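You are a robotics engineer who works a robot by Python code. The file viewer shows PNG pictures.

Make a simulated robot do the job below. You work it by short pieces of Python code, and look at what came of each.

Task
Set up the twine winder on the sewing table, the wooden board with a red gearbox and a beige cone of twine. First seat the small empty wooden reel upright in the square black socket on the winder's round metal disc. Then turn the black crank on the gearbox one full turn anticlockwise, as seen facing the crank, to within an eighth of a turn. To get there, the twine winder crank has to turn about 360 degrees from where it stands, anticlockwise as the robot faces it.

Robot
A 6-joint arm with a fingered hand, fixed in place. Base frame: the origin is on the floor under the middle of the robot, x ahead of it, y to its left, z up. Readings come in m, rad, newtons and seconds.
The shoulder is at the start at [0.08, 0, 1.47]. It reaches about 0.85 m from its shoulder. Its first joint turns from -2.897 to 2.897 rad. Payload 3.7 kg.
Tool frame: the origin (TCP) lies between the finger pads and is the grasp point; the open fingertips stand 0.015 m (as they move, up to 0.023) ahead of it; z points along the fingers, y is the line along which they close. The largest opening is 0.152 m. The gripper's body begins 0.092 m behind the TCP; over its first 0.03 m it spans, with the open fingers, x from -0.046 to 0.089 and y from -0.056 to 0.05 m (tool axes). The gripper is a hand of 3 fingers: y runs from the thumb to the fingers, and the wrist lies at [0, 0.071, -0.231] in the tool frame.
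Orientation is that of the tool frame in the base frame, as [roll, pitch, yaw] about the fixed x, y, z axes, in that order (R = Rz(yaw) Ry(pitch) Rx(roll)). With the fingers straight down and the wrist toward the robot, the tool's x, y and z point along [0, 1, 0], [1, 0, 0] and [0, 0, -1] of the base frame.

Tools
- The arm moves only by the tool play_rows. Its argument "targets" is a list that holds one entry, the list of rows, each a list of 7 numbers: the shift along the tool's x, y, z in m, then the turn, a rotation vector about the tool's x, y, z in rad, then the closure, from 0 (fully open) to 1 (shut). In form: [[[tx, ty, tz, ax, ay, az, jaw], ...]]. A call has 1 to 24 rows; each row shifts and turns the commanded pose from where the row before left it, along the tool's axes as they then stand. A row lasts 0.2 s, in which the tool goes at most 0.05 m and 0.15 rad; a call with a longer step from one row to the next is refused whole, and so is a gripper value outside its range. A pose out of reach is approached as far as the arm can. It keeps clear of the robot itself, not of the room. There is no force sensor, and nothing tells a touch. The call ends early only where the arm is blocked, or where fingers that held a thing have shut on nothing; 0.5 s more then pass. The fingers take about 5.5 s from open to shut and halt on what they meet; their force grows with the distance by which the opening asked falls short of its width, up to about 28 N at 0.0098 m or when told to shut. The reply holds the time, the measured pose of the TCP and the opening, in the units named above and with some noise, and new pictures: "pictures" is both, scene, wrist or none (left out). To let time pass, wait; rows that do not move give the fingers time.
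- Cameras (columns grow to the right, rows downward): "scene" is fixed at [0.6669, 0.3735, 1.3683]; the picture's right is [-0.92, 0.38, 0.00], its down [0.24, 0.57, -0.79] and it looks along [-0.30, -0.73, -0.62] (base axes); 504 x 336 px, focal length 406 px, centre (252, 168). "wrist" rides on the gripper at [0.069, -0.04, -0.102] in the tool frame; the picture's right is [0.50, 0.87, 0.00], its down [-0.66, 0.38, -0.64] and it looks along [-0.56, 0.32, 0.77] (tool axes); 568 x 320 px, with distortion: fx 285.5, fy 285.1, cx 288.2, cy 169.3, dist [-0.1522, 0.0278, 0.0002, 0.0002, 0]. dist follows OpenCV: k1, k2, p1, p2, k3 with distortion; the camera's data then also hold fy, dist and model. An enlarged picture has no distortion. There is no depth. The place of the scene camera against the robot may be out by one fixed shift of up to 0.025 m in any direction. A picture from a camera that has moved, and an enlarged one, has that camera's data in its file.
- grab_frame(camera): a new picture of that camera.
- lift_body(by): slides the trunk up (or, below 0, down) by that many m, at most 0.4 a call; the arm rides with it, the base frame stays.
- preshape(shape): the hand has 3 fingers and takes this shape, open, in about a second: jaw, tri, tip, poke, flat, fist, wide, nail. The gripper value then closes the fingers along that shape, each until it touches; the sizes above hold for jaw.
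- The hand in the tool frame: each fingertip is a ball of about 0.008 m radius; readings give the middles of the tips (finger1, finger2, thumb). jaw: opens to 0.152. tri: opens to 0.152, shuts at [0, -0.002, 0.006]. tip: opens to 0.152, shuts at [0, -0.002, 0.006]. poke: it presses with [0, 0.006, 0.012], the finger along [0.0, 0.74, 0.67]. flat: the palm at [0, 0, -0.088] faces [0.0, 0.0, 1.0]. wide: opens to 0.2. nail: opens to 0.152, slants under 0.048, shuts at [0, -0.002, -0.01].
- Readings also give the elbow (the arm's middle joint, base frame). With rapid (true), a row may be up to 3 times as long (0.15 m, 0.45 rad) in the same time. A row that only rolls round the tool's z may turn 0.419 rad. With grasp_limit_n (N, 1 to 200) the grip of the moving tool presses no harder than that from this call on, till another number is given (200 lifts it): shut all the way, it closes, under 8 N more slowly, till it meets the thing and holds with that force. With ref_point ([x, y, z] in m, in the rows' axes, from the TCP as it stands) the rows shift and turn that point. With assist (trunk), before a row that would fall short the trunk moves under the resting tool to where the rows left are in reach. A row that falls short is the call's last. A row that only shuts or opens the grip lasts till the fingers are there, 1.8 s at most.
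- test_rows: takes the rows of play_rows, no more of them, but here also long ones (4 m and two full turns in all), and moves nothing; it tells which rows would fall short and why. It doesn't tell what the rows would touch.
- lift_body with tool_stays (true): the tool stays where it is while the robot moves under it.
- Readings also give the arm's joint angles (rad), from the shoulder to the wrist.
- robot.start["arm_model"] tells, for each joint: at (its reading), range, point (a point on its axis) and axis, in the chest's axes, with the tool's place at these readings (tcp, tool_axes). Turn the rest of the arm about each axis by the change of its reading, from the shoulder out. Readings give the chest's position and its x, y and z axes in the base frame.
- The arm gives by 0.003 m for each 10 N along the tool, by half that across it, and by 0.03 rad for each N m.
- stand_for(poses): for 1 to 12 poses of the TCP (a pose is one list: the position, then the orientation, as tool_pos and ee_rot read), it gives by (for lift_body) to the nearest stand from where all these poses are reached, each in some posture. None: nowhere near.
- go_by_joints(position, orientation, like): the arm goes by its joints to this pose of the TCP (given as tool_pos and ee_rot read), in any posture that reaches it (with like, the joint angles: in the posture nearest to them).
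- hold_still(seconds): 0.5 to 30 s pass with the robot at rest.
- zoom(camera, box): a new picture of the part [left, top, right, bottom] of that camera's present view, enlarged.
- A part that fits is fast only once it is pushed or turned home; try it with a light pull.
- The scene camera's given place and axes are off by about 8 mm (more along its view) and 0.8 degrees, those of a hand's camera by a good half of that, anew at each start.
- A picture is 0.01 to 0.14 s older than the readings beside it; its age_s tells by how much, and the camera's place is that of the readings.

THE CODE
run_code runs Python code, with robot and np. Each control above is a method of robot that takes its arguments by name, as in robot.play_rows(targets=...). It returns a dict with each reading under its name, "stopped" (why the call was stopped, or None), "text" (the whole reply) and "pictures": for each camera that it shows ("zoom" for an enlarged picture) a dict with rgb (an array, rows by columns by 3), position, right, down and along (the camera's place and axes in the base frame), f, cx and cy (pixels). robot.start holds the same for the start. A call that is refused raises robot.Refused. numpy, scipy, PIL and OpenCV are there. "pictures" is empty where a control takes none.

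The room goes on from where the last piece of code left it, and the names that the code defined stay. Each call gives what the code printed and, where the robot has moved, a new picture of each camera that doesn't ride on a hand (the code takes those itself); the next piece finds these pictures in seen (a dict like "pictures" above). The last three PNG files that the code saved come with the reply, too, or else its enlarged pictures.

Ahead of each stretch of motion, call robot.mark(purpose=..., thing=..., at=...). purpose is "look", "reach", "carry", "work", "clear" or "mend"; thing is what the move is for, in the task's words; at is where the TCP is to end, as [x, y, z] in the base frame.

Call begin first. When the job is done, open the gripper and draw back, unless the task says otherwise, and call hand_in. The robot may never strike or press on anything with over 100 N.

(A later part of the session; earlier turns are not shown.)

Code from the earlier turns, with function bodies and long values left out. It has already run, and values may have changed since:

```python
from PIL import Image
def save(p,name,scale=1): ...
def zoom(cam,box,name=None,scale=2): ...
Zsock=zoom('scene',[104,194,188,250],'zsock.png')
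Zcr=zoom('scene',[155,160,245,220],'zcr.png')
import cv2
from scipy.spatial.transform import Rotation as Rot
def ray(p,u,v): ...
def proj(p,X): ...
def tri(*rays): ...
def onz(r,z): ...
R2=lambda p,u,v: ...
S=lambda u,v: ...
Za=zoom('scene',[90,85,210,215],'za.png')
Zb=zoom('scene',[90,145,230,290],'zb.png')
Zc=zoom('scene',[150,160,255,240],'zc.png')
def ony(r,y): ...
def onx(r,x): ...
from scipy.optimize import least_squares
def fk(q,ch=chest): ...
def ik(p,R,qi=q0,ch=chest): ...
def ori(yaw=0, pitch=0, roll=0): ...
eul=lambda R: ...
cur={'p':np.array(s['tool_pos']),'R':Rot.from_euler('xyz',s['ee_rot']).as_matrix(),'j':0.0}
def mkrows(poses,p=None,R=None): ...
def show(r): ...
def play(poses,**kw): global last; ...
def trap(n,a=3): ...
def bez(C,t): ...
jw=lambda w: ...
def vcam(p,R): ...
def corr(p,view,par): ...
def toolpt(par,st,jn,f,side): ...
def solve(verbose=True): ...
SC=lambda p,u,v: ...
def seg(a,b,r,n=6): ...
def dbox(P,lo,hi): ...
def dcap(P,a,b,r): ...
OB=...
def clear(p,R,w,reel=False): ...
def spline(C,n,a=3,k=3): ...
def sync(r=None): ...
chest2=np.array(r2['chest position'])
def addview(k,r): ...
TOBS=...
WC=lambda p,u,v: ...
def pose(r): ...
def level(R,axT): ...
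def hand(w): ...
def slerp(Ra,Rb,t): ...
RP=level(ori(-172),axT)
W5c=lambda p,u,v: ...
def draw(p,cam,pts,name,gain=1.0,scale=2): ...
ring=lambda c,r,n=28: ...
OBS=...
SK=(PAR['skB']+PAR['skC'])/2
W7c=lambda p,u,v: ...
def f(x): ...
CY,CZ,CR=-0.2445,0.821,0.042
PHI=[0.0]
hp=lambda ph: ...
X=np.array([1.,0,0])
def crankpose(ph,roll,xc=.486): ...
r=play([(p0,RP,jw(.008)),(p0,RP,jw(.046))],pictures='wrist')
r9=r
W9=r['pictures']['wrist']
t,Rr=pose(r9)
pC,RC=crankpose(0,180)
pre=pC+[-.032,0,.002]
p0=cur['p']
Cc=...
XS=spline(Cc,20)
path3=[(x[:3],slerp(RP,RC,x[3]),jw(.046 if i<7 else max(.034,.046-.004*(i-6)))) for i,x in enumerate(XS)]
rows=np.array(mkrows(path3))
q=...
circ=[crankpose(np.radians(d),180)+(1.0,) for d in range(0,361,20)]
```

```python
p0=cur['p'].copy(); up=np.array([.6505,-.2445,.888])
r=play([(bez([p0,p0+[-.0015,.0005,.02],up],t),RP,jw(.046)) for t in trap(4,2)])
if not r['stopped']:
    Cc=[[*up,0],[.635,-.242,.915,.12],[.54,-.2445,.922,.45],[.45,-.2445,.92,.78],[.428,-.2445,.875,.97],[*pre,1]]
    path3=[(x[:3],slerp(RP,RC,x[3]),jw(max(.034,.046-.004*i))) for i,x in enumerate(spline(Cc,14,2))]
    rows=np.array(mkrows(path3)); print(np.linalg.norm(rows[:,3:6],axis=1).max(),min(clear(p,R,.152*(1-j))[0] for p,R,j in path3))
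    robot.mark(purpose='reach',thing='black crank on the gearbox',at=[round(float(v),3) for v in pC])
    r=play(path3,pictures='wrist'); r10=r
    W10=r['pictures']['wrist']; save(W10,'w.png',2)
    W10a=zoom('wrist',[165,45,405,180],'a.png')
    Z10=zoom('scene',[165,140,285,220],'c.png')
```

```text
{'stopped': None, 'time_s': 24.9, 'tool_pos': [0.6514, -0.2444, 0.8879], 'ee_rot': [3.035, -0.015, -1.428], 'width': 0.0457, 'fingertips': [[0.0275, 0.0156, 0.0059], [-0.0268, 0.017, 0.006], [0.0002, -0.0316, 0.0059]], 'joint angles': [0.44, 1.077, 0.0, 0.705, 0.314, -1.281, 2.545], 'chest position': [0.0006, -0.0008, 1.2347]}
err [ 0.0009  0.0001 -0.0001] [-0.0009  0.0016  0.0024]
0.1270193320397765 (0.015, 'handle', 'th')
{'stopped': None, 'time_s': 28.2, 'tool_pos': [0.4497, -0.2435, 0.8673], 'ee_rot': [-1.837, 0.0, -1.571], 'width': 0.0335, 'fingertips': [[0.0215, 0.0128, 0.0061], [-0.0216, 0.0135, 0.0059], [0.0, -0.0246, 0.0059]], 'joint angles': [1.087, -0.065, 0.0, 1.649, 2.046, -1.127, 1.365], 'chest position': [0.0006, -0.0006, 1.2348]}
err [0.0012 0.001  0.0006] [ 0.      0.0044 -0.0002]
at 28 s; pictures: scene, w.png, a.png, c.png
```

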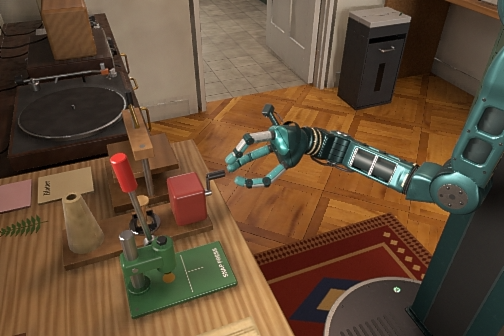

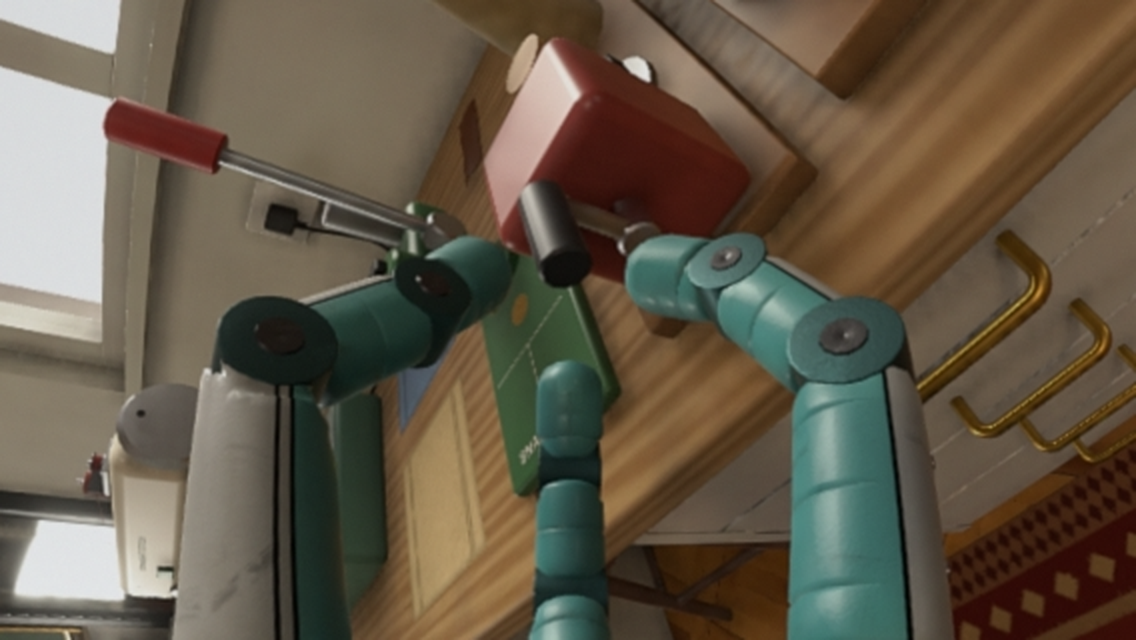

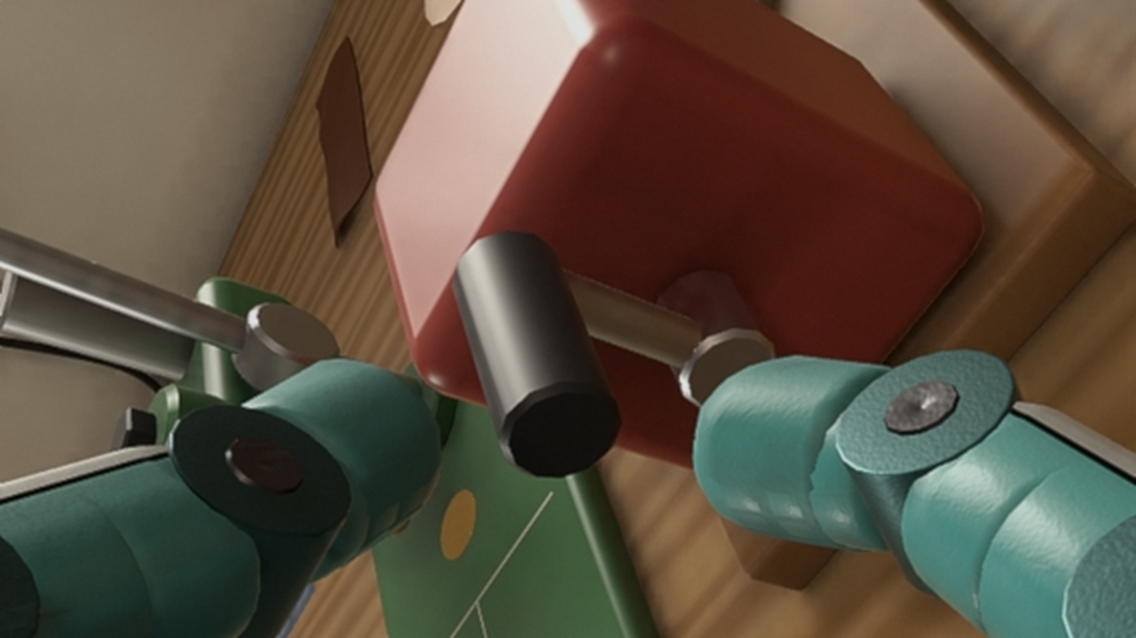

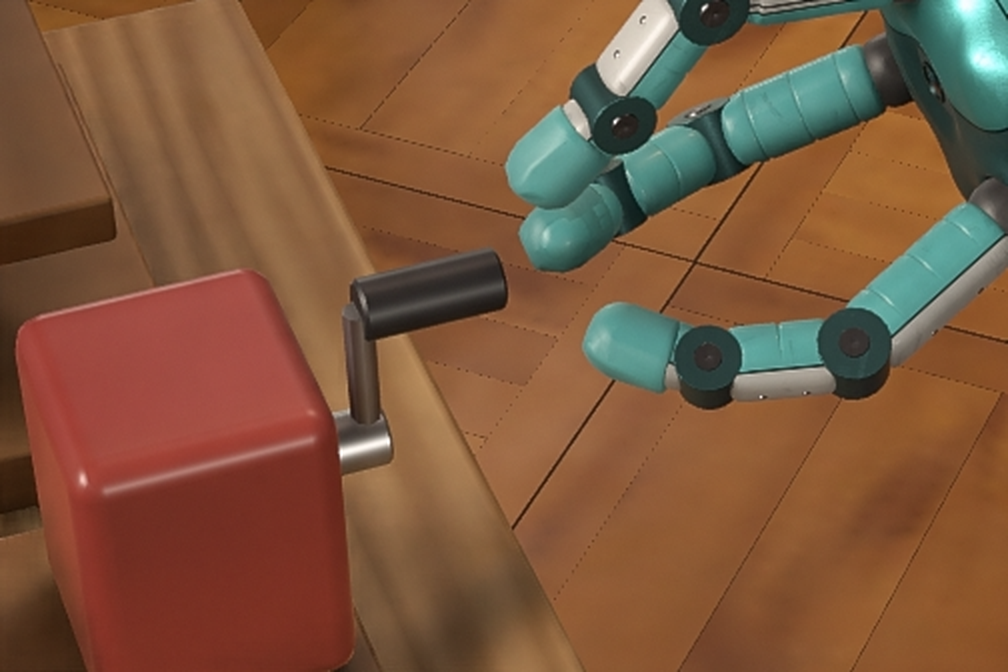

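```python
addview(10,r10)
OBS+=[('hend',W10a,10,562,434,3),('hend',Zcr,None,781,146,4),('send',W10a,10,730,374,4),('send',Zcr,None,631,357,4),
('lineR',W10a,10,552,492,2),('lineL',W10,10,498,388,1.5),('bcorner',W10a,10,801,590,4)]
TOBS+=[(10,'mid','th',1,W10,10,280,337,2),(10,'dis','th',1,W10a,10,264,465,3),(10,'mid','f1',-1,W10,10,844,336,2),(10,'dis','f1',-1,W10a,10,921,407,3),
(10,'mid','th',-1,Z10,0,714,11,3),(10,'dis','th',-1,Z10,0,624,125,3),(10,'mid','f2',1,Z10,0,854,342,3),(10,'dis','f2',1,Z10,0,707,356,3),
(10,'tip','f2',0,W10,10,569,392,4),(10,'tip','f2',0,Z10,0,619,339,6),(10,'tip','f1',0,Z10,0,552,238,6),(10,'tip','th',0,Z10,0,541,173,6)]
PAR=solve(False)
for k in ('sc','wc',('v',10),'hend','send','bcorner','tipoff',(10,'dis',True),(10,'dis',False),(10,'mid',False)): print(k,PAR[k])
c10=corr(W10a,10,PAR)
ringx=lambda c,r,n=16:[c+r*np.array([0,np.cos(a),np.sin(a)]) for a in np.linspace(0,2*np.pi,n,endpoint=False)]
pts=ringx(PAR['hend']+.001*X,.0075)+ringx(PAR['hend']+.035*X,.0075)+ringx(PAR['send']+.001*X,.007)+ringx(PAR['send']+.022*X,.007)
draw(W10a,c10,pts,'a.png',.7); draw(Zcr,corr(Zcr,None,PAR),pts,'c.png',.8)
Z10s=zoom('scene',[98,180,194,244],'b.png')
```

```text
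sc [-0.0007 -0.0039 -0.0168  0.006  -0.0024 -0.0095]
wc [ 0.0012 -0.0036 -0.0115 -0.0004  0.0089  0.0061]
('v', 10) [-0.0001 -0.0001  0.0001  0.      0.0003 -0.0002]
hend [ 0.475  -0.2449  0.8631]
send [ 0.5063 -0.2443  0.8224]
bcorner [ 0.521  -0.1956  0.7619]
tipoff [ 0.0006 -0.    ]
(10, 'dis', True) [ 0.0372 -0.0148]
(10, 'dis', False) [ 0.0416 -0.0095]
(10, 'mid', False) [ 0.0543 -0.0431]
at 28 s; pictures: a.png, c.png, b.png
```

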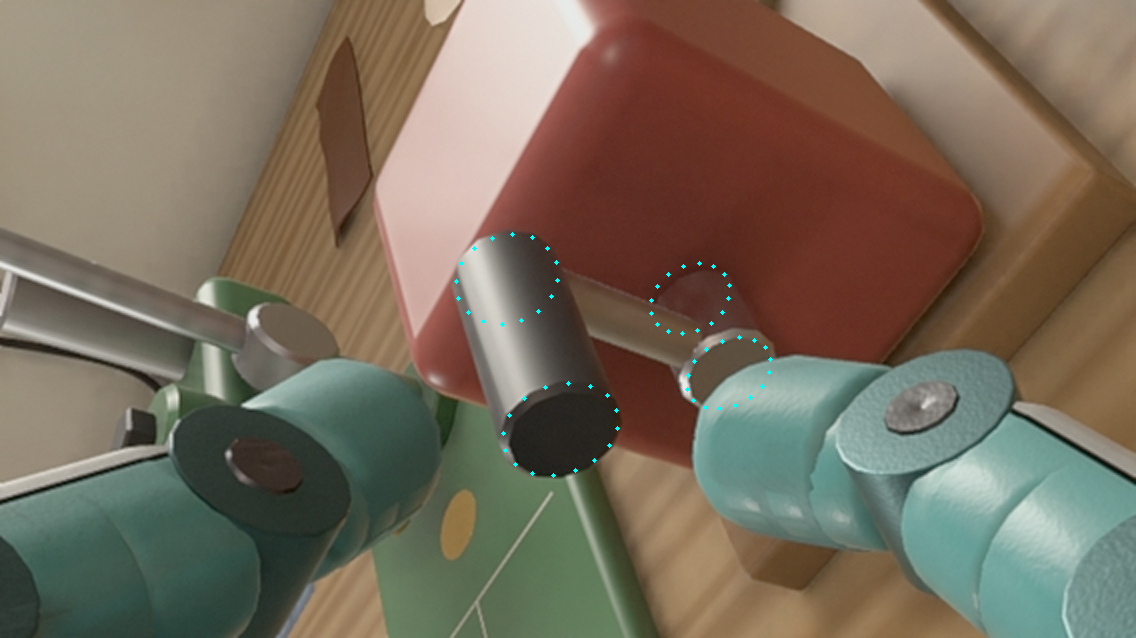

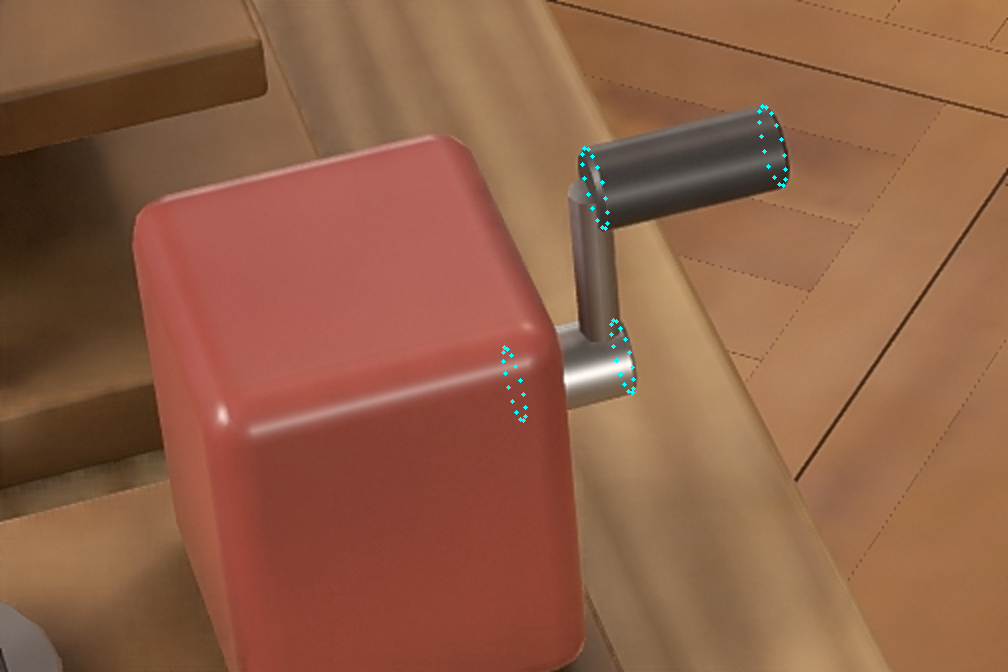

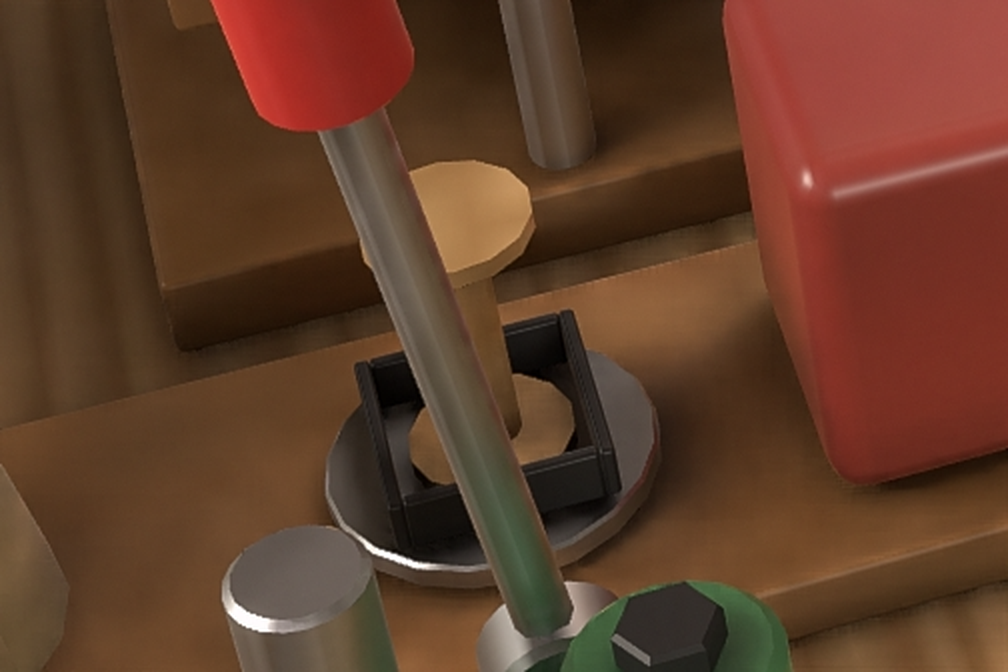

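```python
print(tri(R2(c10,733,367),SC(Zcr,631,358)))
CY,CZ,CR=-0.2449,0.8213,0.0418
pC,RC=crankpose(0,180)
BIAS=np.array([-.0006,-.0006,-.0003])
p0=cur['p'].copy(); pg=pC+BIAS
JC=jw(.013)
path=[(p0+(pg-p0)*t,RC,jw(w)) for t,w in zip(trap(4,2),(.034,.030,.026,.026))]+[(pg,RC,JC)]
r=play(path,pictures='wrist'); r11=r
W11=r['pictures']['wrist']
W11a=zoom('wrist',[195,80,375,181],'a.png')
Z11=zoom('scene',[165,140,285,220],'c.png')
```

```text
(array([ 0.5065, -0.245 ,  0.822 ]), [0.0012, 0.0012])
{'stopped': None, 'time_s': 30.9, 'tool_pos': [0.4816, -0.2441, 0.8635], 'ee_rot': [-1.839, 0.001, -1.571], 'width': 0.0181, 'fingertips': [[0.0127, 0.0068, 0.0049], [-0.0117, 0.0068, 0.0041], [-0.0002, -0.0127, 0.0049]], 'joint angles': [0.99, -0.014, 0.0, 1.583, 2.075, -1.047, 1.3], 'chest position': [0.0009, -0.0008, 1.2348]}
err [ 0.0017  0.0014 -0.001 ] [ 0.001   0.0064 -0.0002]
at 31 s; pictures: scene, a.png, c.png
```

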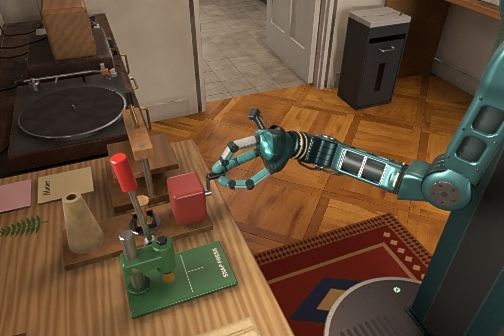

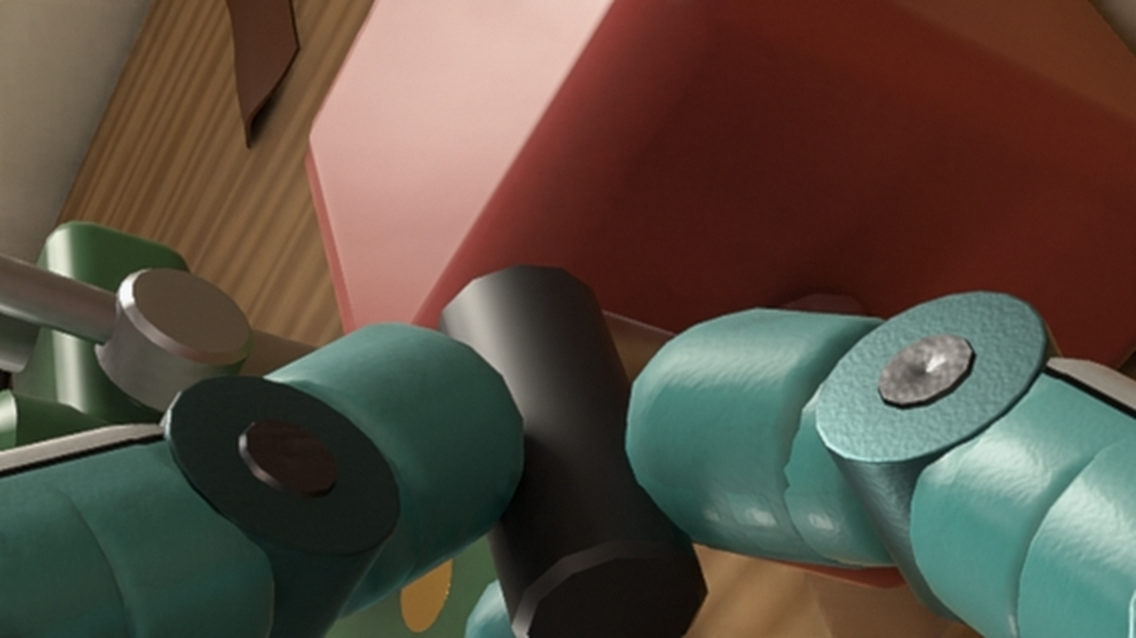

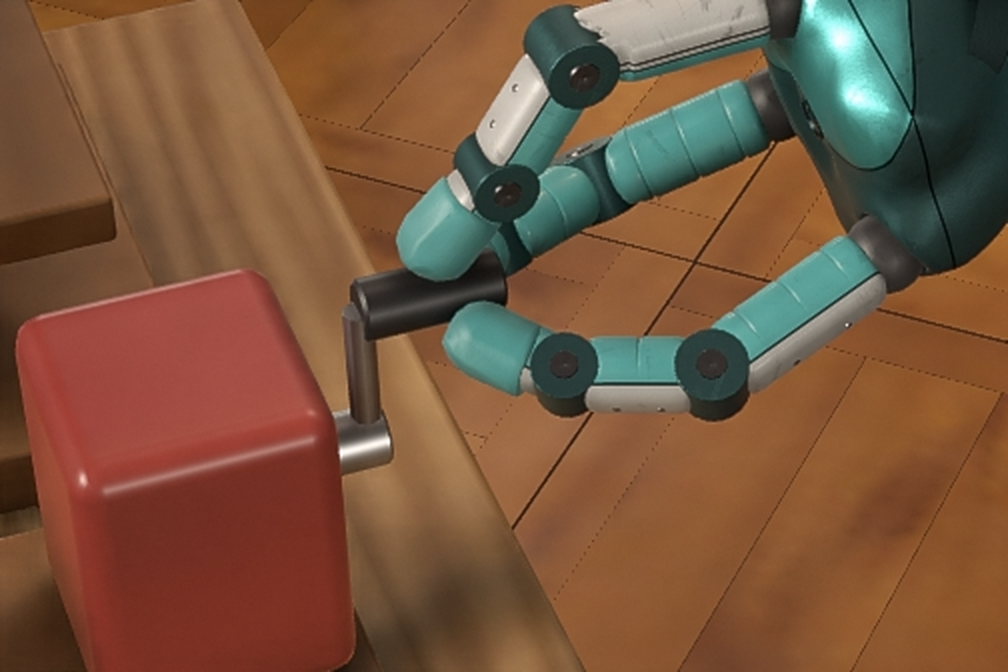

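```python
robot.mark(purpose='work',thing='black crank on the gearbox',at=[round(float(v),3) for v in pg])
def arc(a,b,n):
    out=[]
    for t in trap(n,2):
        p,R=crankpose(np.radians(a+(b-a)*t),180); out.append((p+BIAS,R,JC))
    return out
def check(deg):
    Wa=zoom('wrist',[175,80,395,204]); Zs=zoom('scene',[120,160,270,260])
    h=hp(np.radians(deg)); pts=ringx(h+.476*X,.0075)+ringx(h+.51*X,.0075)
    draw(Wa,corr(Wa,99,PAR),pts,'a.png',.7); draw(Zs,corr(Zs,None,PAR),pts,'c.png',.8)
    return Wa,Zs
r=play(arc(0,120,13),pictures='wrist'); r12=r
W12a,Z12=check(120)
```

```text
{'stopped': None, 'time_s': 34.0, 'tool_pos': [0.4811, -0.2102, 0.8066], 'ee_rot': [-2.061, -0.009, -1.573], 'width': 0.0183, 'fingertips': [[0.0121, 0.0069, 0.004], [-0.0142, 0.0078, 0.005], [-0.0004, -0.0112, 0.0025]], 'joint angles': [0.906, -0.087, 0.0, 1.644, 1.84, -0.927, 1.388], 'chest position': [-0.0003, 0.0017, 1.2336]}
err [ 0.0007 -0.0009  0.0028] [-0.009  -0.0072 -0.0022]
at 34 s; pictures: scene, a.png, c.png
```

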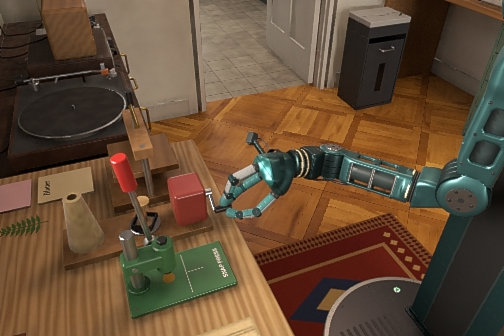

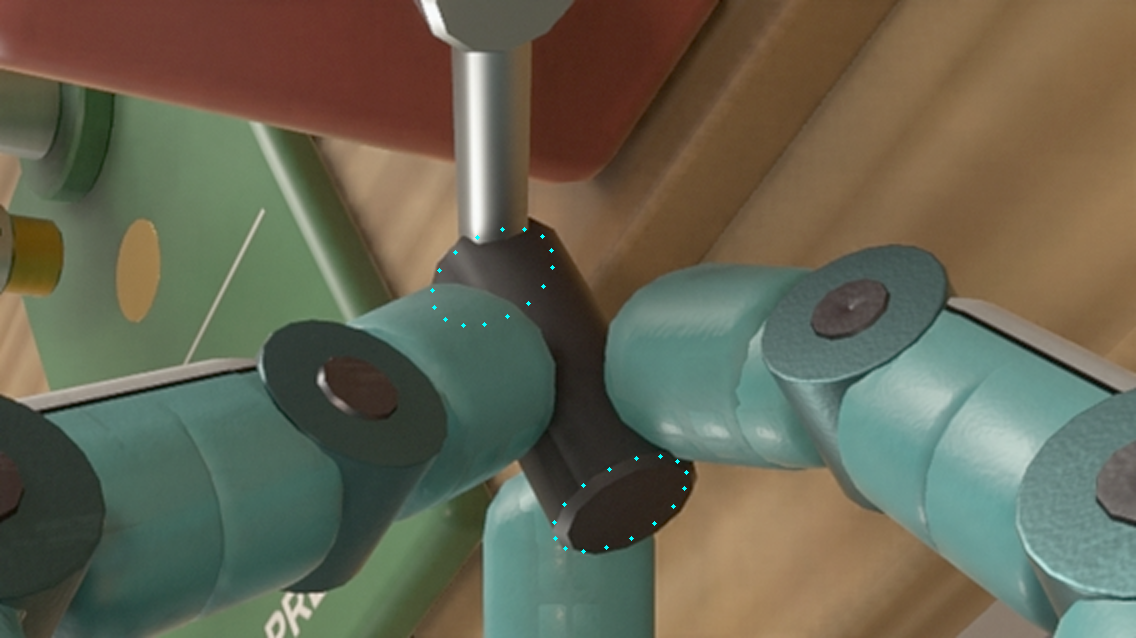

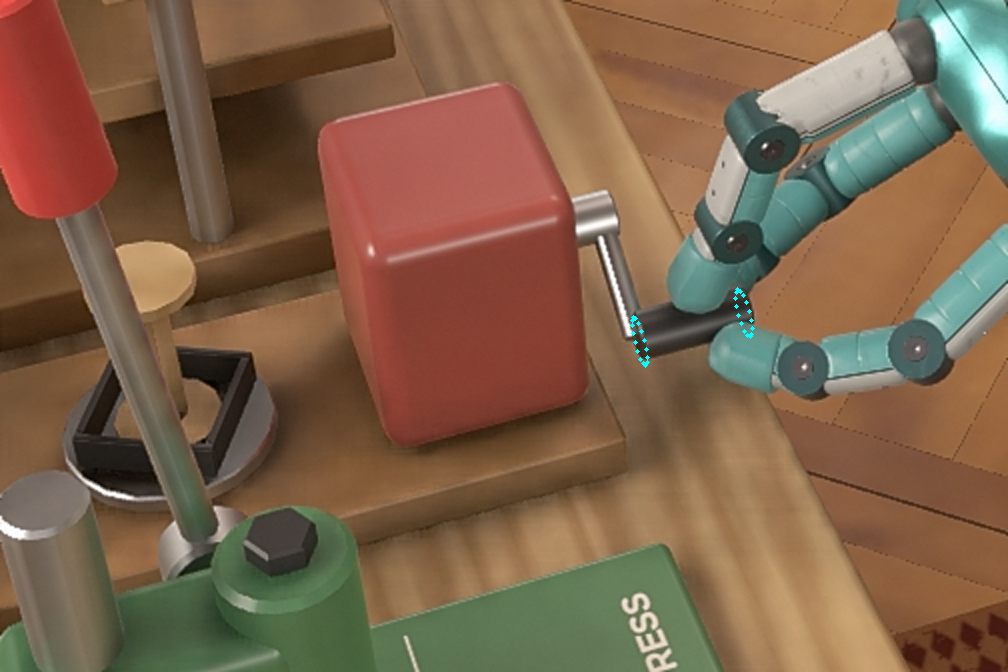

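```python
path=[]
for i,t in enumerate(trap(24,2)):
    p,R=crankpose(np.radians(120+(363-120)*t),180,xc=.486+.0025*min(1,(i+1)/4)); path.append((p+BIAS,R,JC))
r=play(path,pictures='wrist'); r13=r
W13a,Z13=check(360)
save(r['pictures']['wrist'],'w.png',2)
```

```text
{'stopped': None, 'time_s': 39.4, 'tool_pos': [0.4832, -0.2425, 0.8627], 'ee_rot': [-1.84, 0.005, -1.57], 'width': 0.015, 'fingertips': [[0.0078, 0.0049, 0.0032], [-0.0031, 0.002, -0.0012], [-0.0001, -0.0088, 0.0026]], 'joint angles': [0.981, -0.016, 0.0, 1.578, 2.082, -1.042, 1.292], 'chest position': [-0.0005, -0.001, 1.234]}
err [ 0.0008  0.0008 -0.0018] [0.005  0.0072 0.0008]
at 40 s; pictures: scene, a.png, c.png, w.png
```

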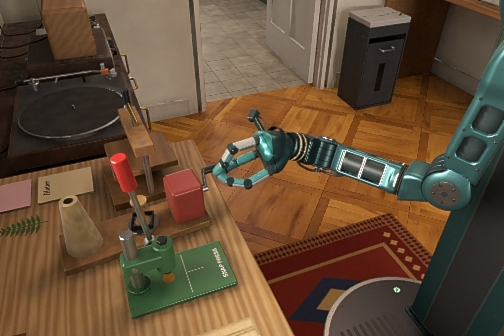

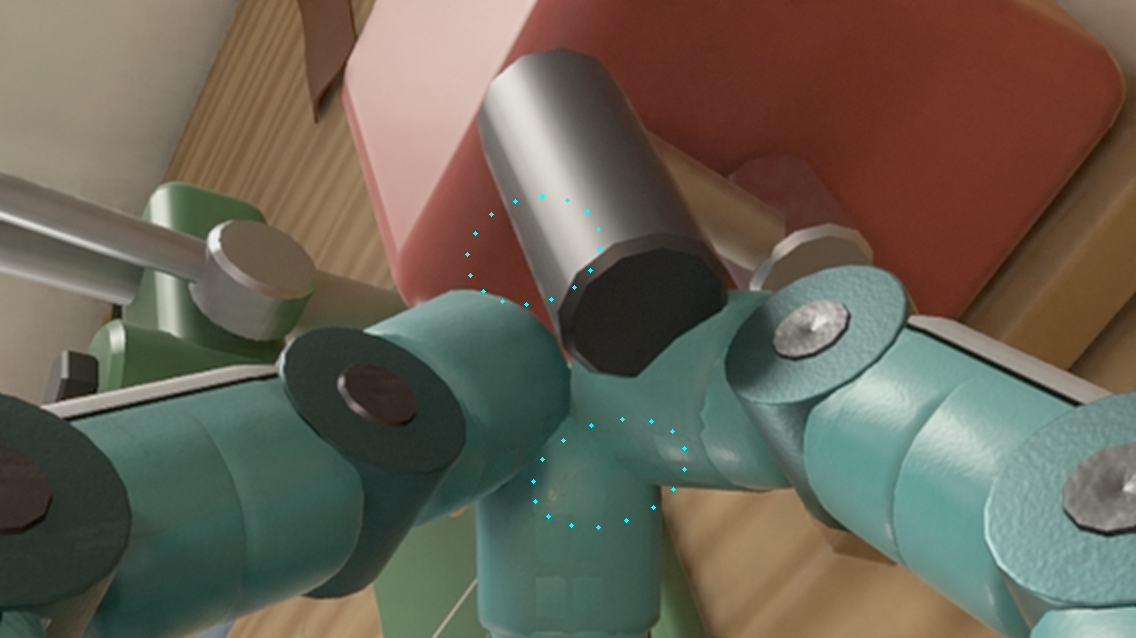

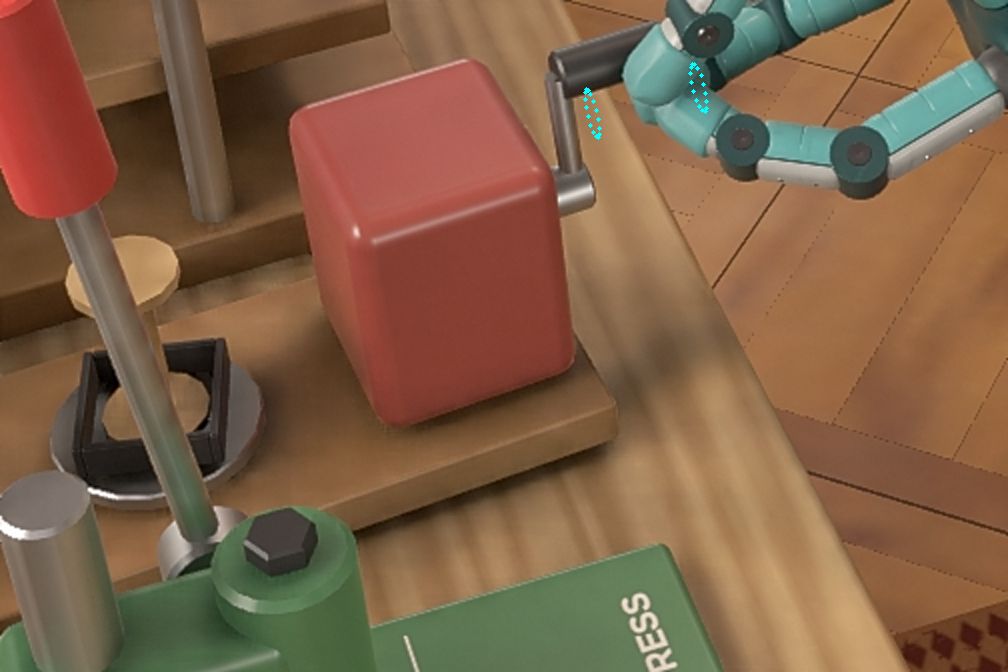

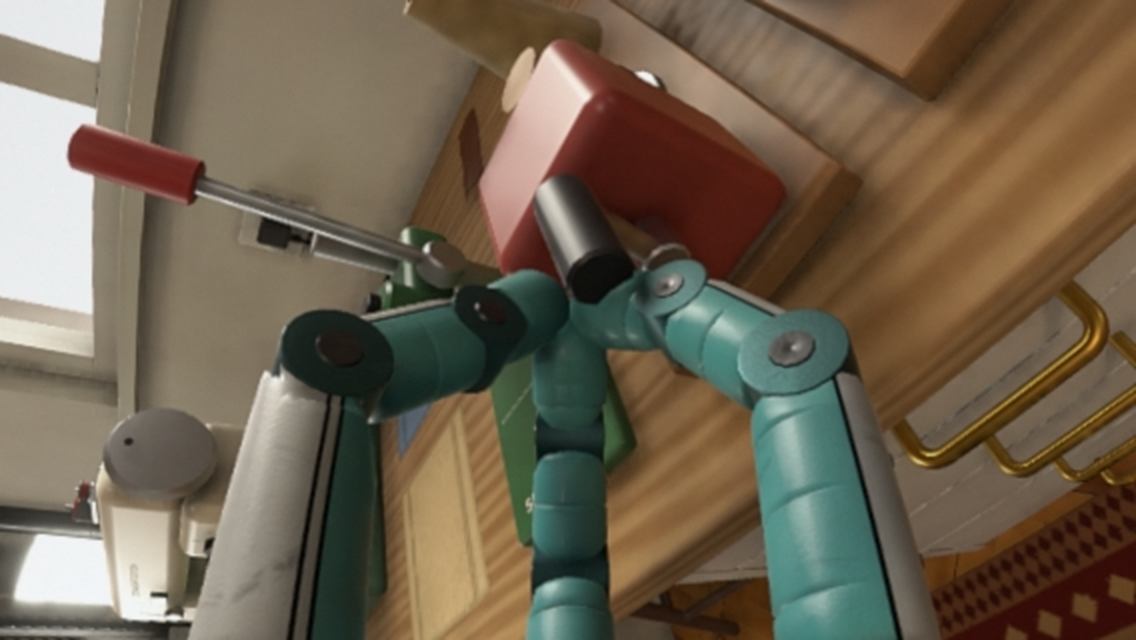

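```python
Z13b=zoom('scene',[90,145,230,290],'a.png')
Z13c=zoom('scene',[150,160,255,240],'b.png')
Z13a=zoom('scene',[90,85,210,215],'c.png')
```

```text
at 40 s; pictures: a.png, b.png, c.png
```

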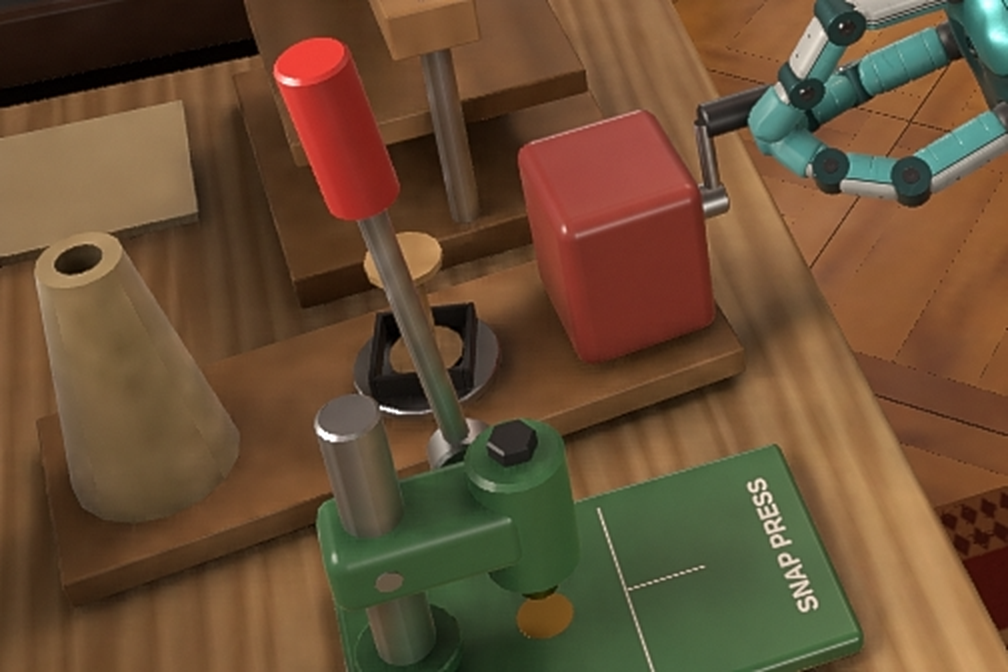

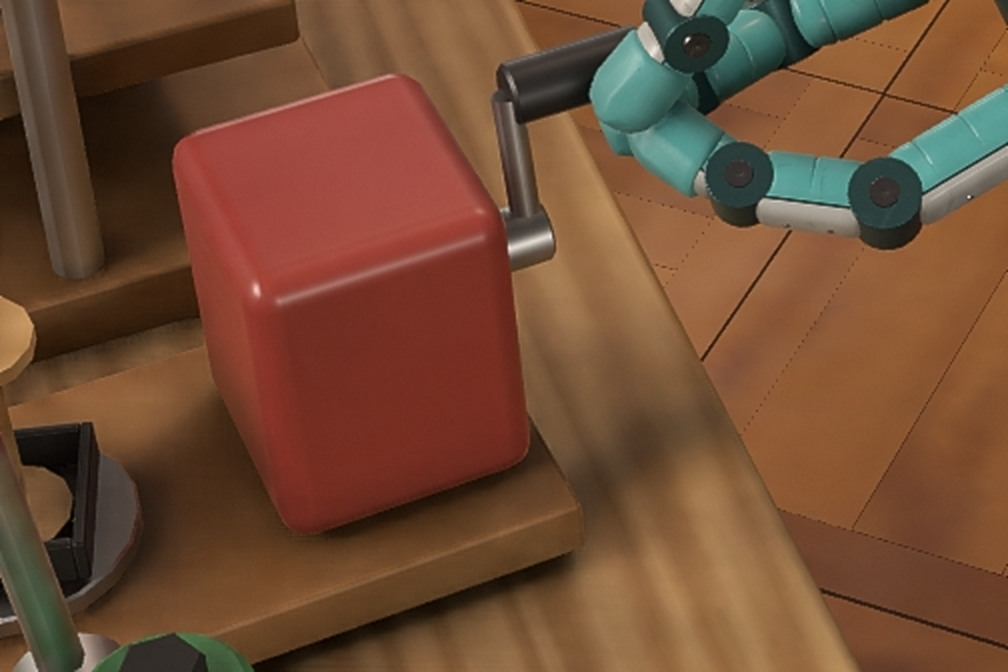

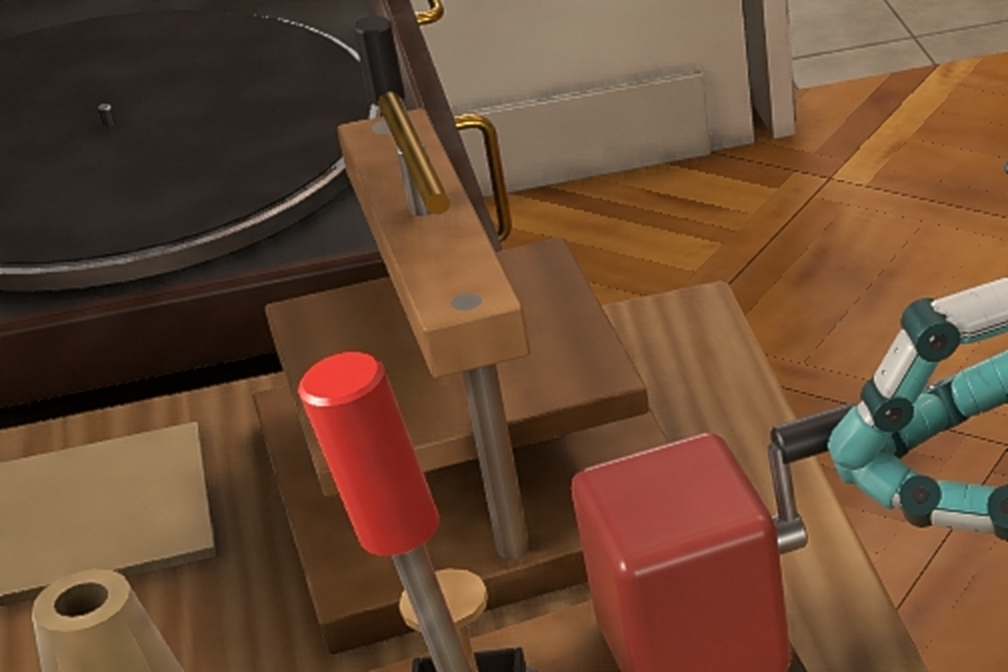

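```python
W13=r13['pictures']['wrist']
W13b=zoom('wrist',[290,0,540,141],'a.png')
Z13d=zoom('scene',[155,155,245,215],'b.png')
Z13e=zoom('scene',[98,180,194,244],'c.png')
```

```text
at 40 s; pictures: a.png, b.png, c.png
```

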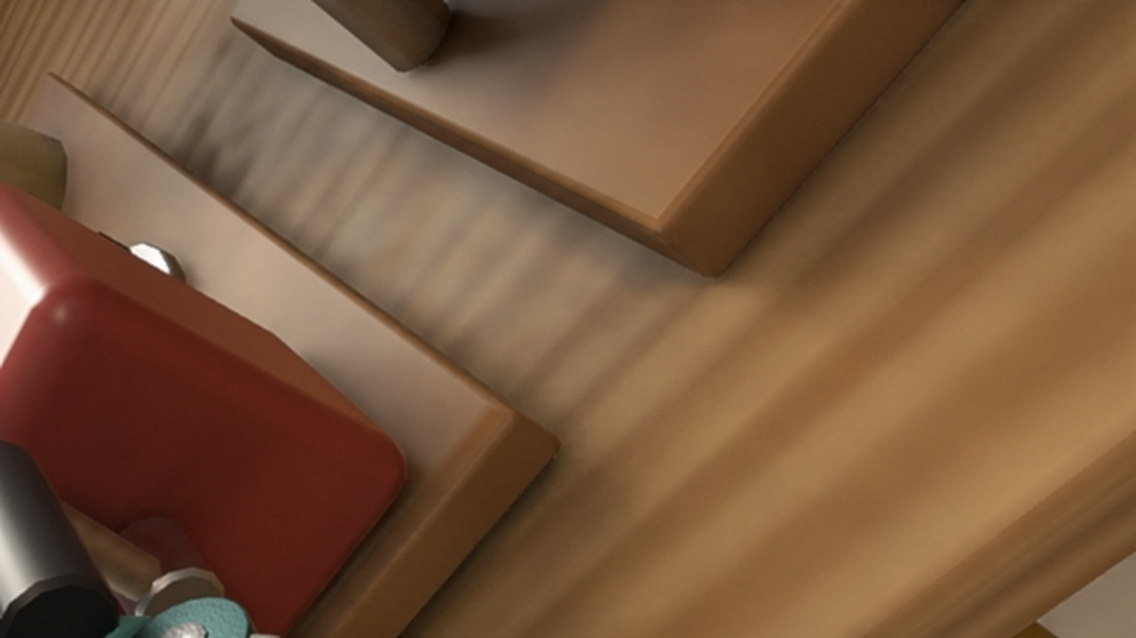

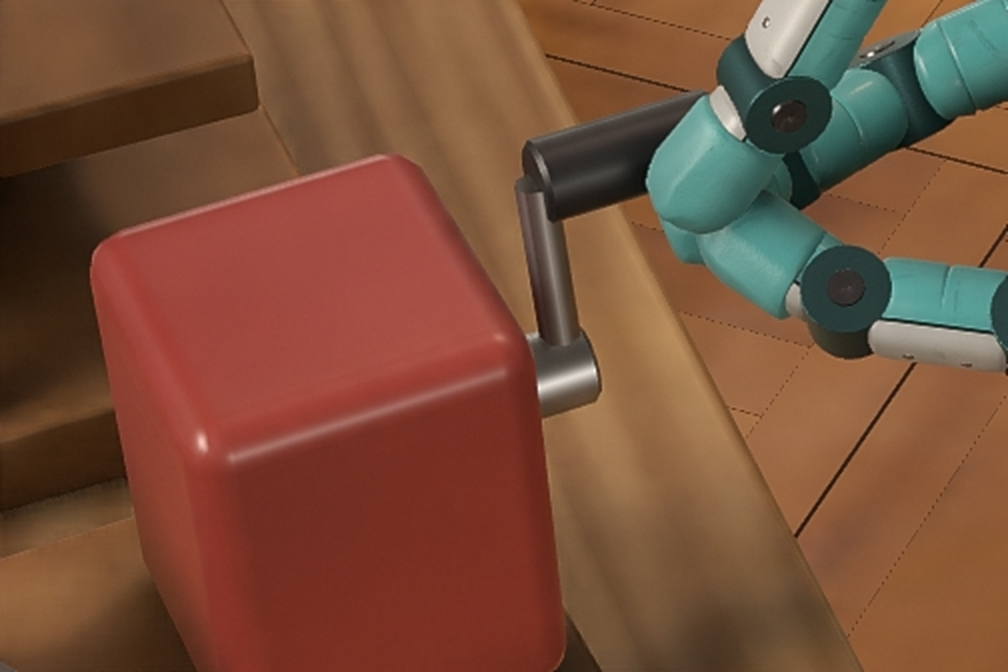

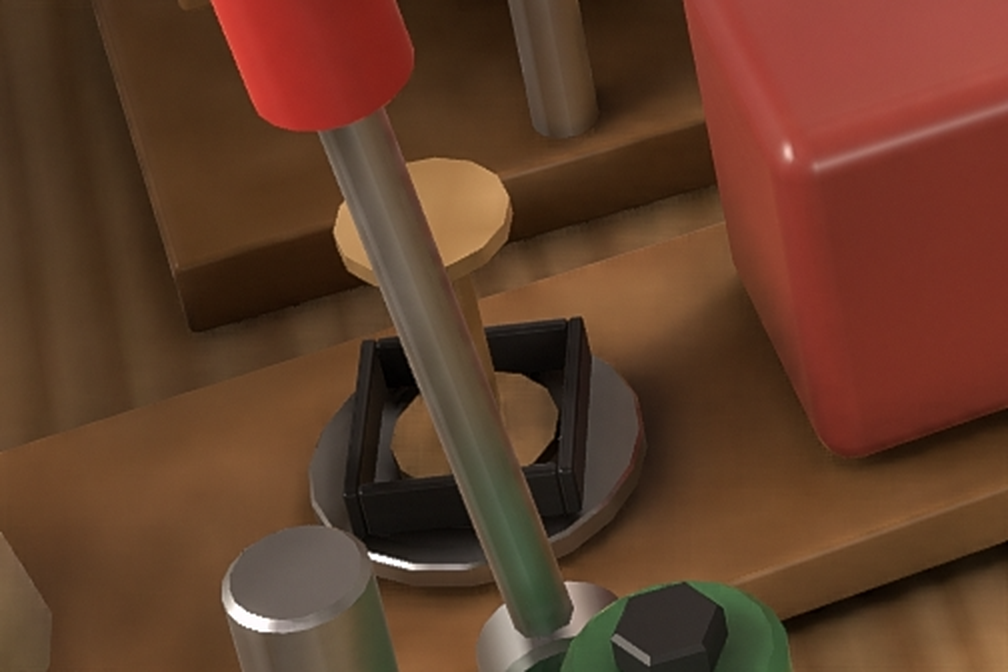

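```python
zt=0.7619
old={'nfb':PAR['bcorner'],'nft':ony(SC(Zc,590,545),PAR['bcorner'][1]),'nbb':onz(SC(Zb,67,579),zt),'nbt':onz(SC(Zb,60,553),.776),'fbt':onz(SC(Zb,53,397),.776),
'ffb':onz(R2(corr(W10,10,PAR),817,175),zt+.001),'cone':ony(SC(Zb,94,240),-.2455),'send':np.array([.5063,CY,CZ])}
for k,v in old.items(): print(k,v)
O=np.array([.66,-.245,zt])
def fitw(obs,x0=None):
    def f(x):
        R=Rot.from_rotvec(x[3:6]).as_matrix(); o=[]
        for n,c,u,v in obs:
            P0=old[n] if n in old else hp(x[6])+X*{'hroot':.51,'hend':.475}[n]
            o+=list(proj(c,O+x[:3]+R@(P0-O))*2-[u,v])
        return np.array(o)
    r=least_squares(f,np.zeros(7),x_scale=.01,loss='soft_l1',f_scale=3)
    print('shift',r.x[:3],'rot deg',np.degrees(r.x[3:6]),'crank',np.degrees(r.x[6])); print(r.fun.round(1))
    R=Rot.from_rotvec(r.x[3:6]).as_matrix(); T=lambda P:O+r.x[:3]+R@(np.array(P)-O)
    for k in ('nfb','ffb','nbb','send'): print(k,T(old[k]))
    print('fbb',T([.808,-.293,zt]),'handle end',T(hp(r.x[6])+.475*X))
    return r.x,T
cS=lambda p:corr(p,None,PAR); cW=lambda p:corr(p,99,PAR)
xw,Tw=fitw([('nfb',cS(Z13c),583,547),('nft',cS(Z13c),581,507),('nbb',cS(Z13b),71,606),('nbt',cS(Z13b),63,579),('fbt',cS(Z13b),38,423),('fbt',cW(W13b),50,72),
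('ffb',cW(W13b),560,449),('cone',cS(Z13b),78,258),('send',cS(Z13d),596,366),('send',cW(W13a),813,277),('hroot',cS(Z13d),541,181),('hend',cW(W13a),646,313)])
t,Rr=pose(r13); print('tips',[t+Rr@np.array(f) for f in r13['fingertips']])
print('flower cap old/new',onz(SC(Za,464,316),.911),onz(SC(Z13a,466,302),.911),'far corner',onz(SC(Za,358,133),.91),onz(SC(Z13a,337,126),.91))
def ang(p,a,b,z=.795):
    d=onz(SC(p,*a),z)-onz(SC(p,*b),z); return np.degrees(np.arctan2(d[1],d[0]))
print('socket angles',ang(Zsock,(380,406),(619,346)),ang(Z12,(78,437),(212,448)),ang(Z13e,(351,494),(566,469)))
```

```text
nfb [ 0.521  -0.1956  0.7619]
nft [ 0.5207 -0.1956  0.7755]
nbb [ 0.8095 -0.1987  0.7619]
nbt [ 0.8085 -0.2002  0.776 ]
fbt [ 0.8082 -0.2922  0.776 ]
ffb [ 0.5193 -0.2933  0.7629]
cone [ 0.7644 -0.2455  0.892 ]
send [ 0.5063 -0.2449  0.8213]
shift [0.0024 0.0029 0.0029] rot deg [0.4564 1.0249 4.081 ] crank -8.12679543778967
[  1.7   0.9   0.9   1.4   0.5  -3.7   0.4  -2.9   2.4  -0.9  -0.4   2.4  -1.6  -1.8   4.2  -1.8  -4.1   2.3  10.7   2.6   2.1   2.1  -3.9 -11.1]
nfb [ 0.5202 -0.2027  0.7676]
ffb [ 0.5255 -0.3004  0.7678]
nbb [ 0.8082 -0.1853  0.7625]
send [ 0.5102 -0.2534  0.8269]
fbb [ 0.8134 -0.2794  0.7618] handle end [ 0.4801 -0.2618  0.8687]
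tips [array([ 0.485 , -0.2503,  0.8571]), array([ 0.4815, -0.2394,  0.8611]), array([ 0.488 , -0.2424,  0.8705])]
flower cap old/new [ 0.6198 -0.3314  0.911 ] [ 0.6174 -0.341   0.911 ] far corner [ 0.6382 -0.4957  0.91  ] [ 0.6461 -0.5056  0.91  ]
socket angles -1.1965211730392653 -28.07021069144225 -12.265082058225087
at 40 s; pictures: none, as the robot has not moved
```

```python
def warp(src,dst):
    k=dst['f']/src['f']
    M=np.array([[k,0,(dst['cx']-.5)-k*(src['cx']-.5)],[0,k,(dst['cy']-.5)-k*(src['cy']-.5)]])
    return cv2.warpAffine(np.asarray(src['rgb']).astype(np.uint8),M,(504,336),flags=cv2.INTER_CUBIC)
def ana(a,b,name):
    g=lambda x:(255*(cv2.cvtColor(np.asarray(x).astype(np.uint8),cv2.COLOR_RGB2GRAY)/255.)**.7).astype(np.uint8)
    im=np.dstack([g(a),g(b),g(b)]); Image.fromarray(cv2.resize(im,None,fx=2.5,fy=2.5,interpolation=cv2.INTER_CUBIC)).save(name)
ana(warp(Zb,Z12),Z12['rgb'],'a.png')
im=np.asarray(Z12['rgb'])[110:265,20:160]; im=(255*(im/255.)**.55).astype(np.uint8)
Image.fromarray(cv2.resize(im,None,fx=6,fy=6,interpolation=cv2.INTER_CUBIC)).save('b.png')
W12=r12['pictures']['wrist']; save(W12,'w.png',2)
print(r13['text'])
```

```text
time_s: 39.4
tool_pos: [0.4832, -0.2425, 0.8627]
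ee_rot: [-1.84, 0.005, -1.57]
width: 0.015
shape: jaw
fingertips: [[0.0078, 0.0049, 0.0032], [-0.0031, 0.002, -0.0012], [-0.0001, -0.0088, 0.0026]]
joint angles: [0.981, -0.016, 0.0, 1.578, 2.082, -1.042, 1.292]
elbow: [0.0966, -0.0254, 0.8865]
joints allow a turn about the tool's z of: [0.873, -4.887]
trunk travel left (down, up): [-0.591, 0.249]
chest position: [-0.0005, -0.001, 1.234]
chest axes: [[1.0, 0.0002, -0.0006], [-0.0002, 1.0, 0.0006], [0.0006, -0.0006, 1.0]]
at 40 s; pictures: a.png, b.png, w.png
```

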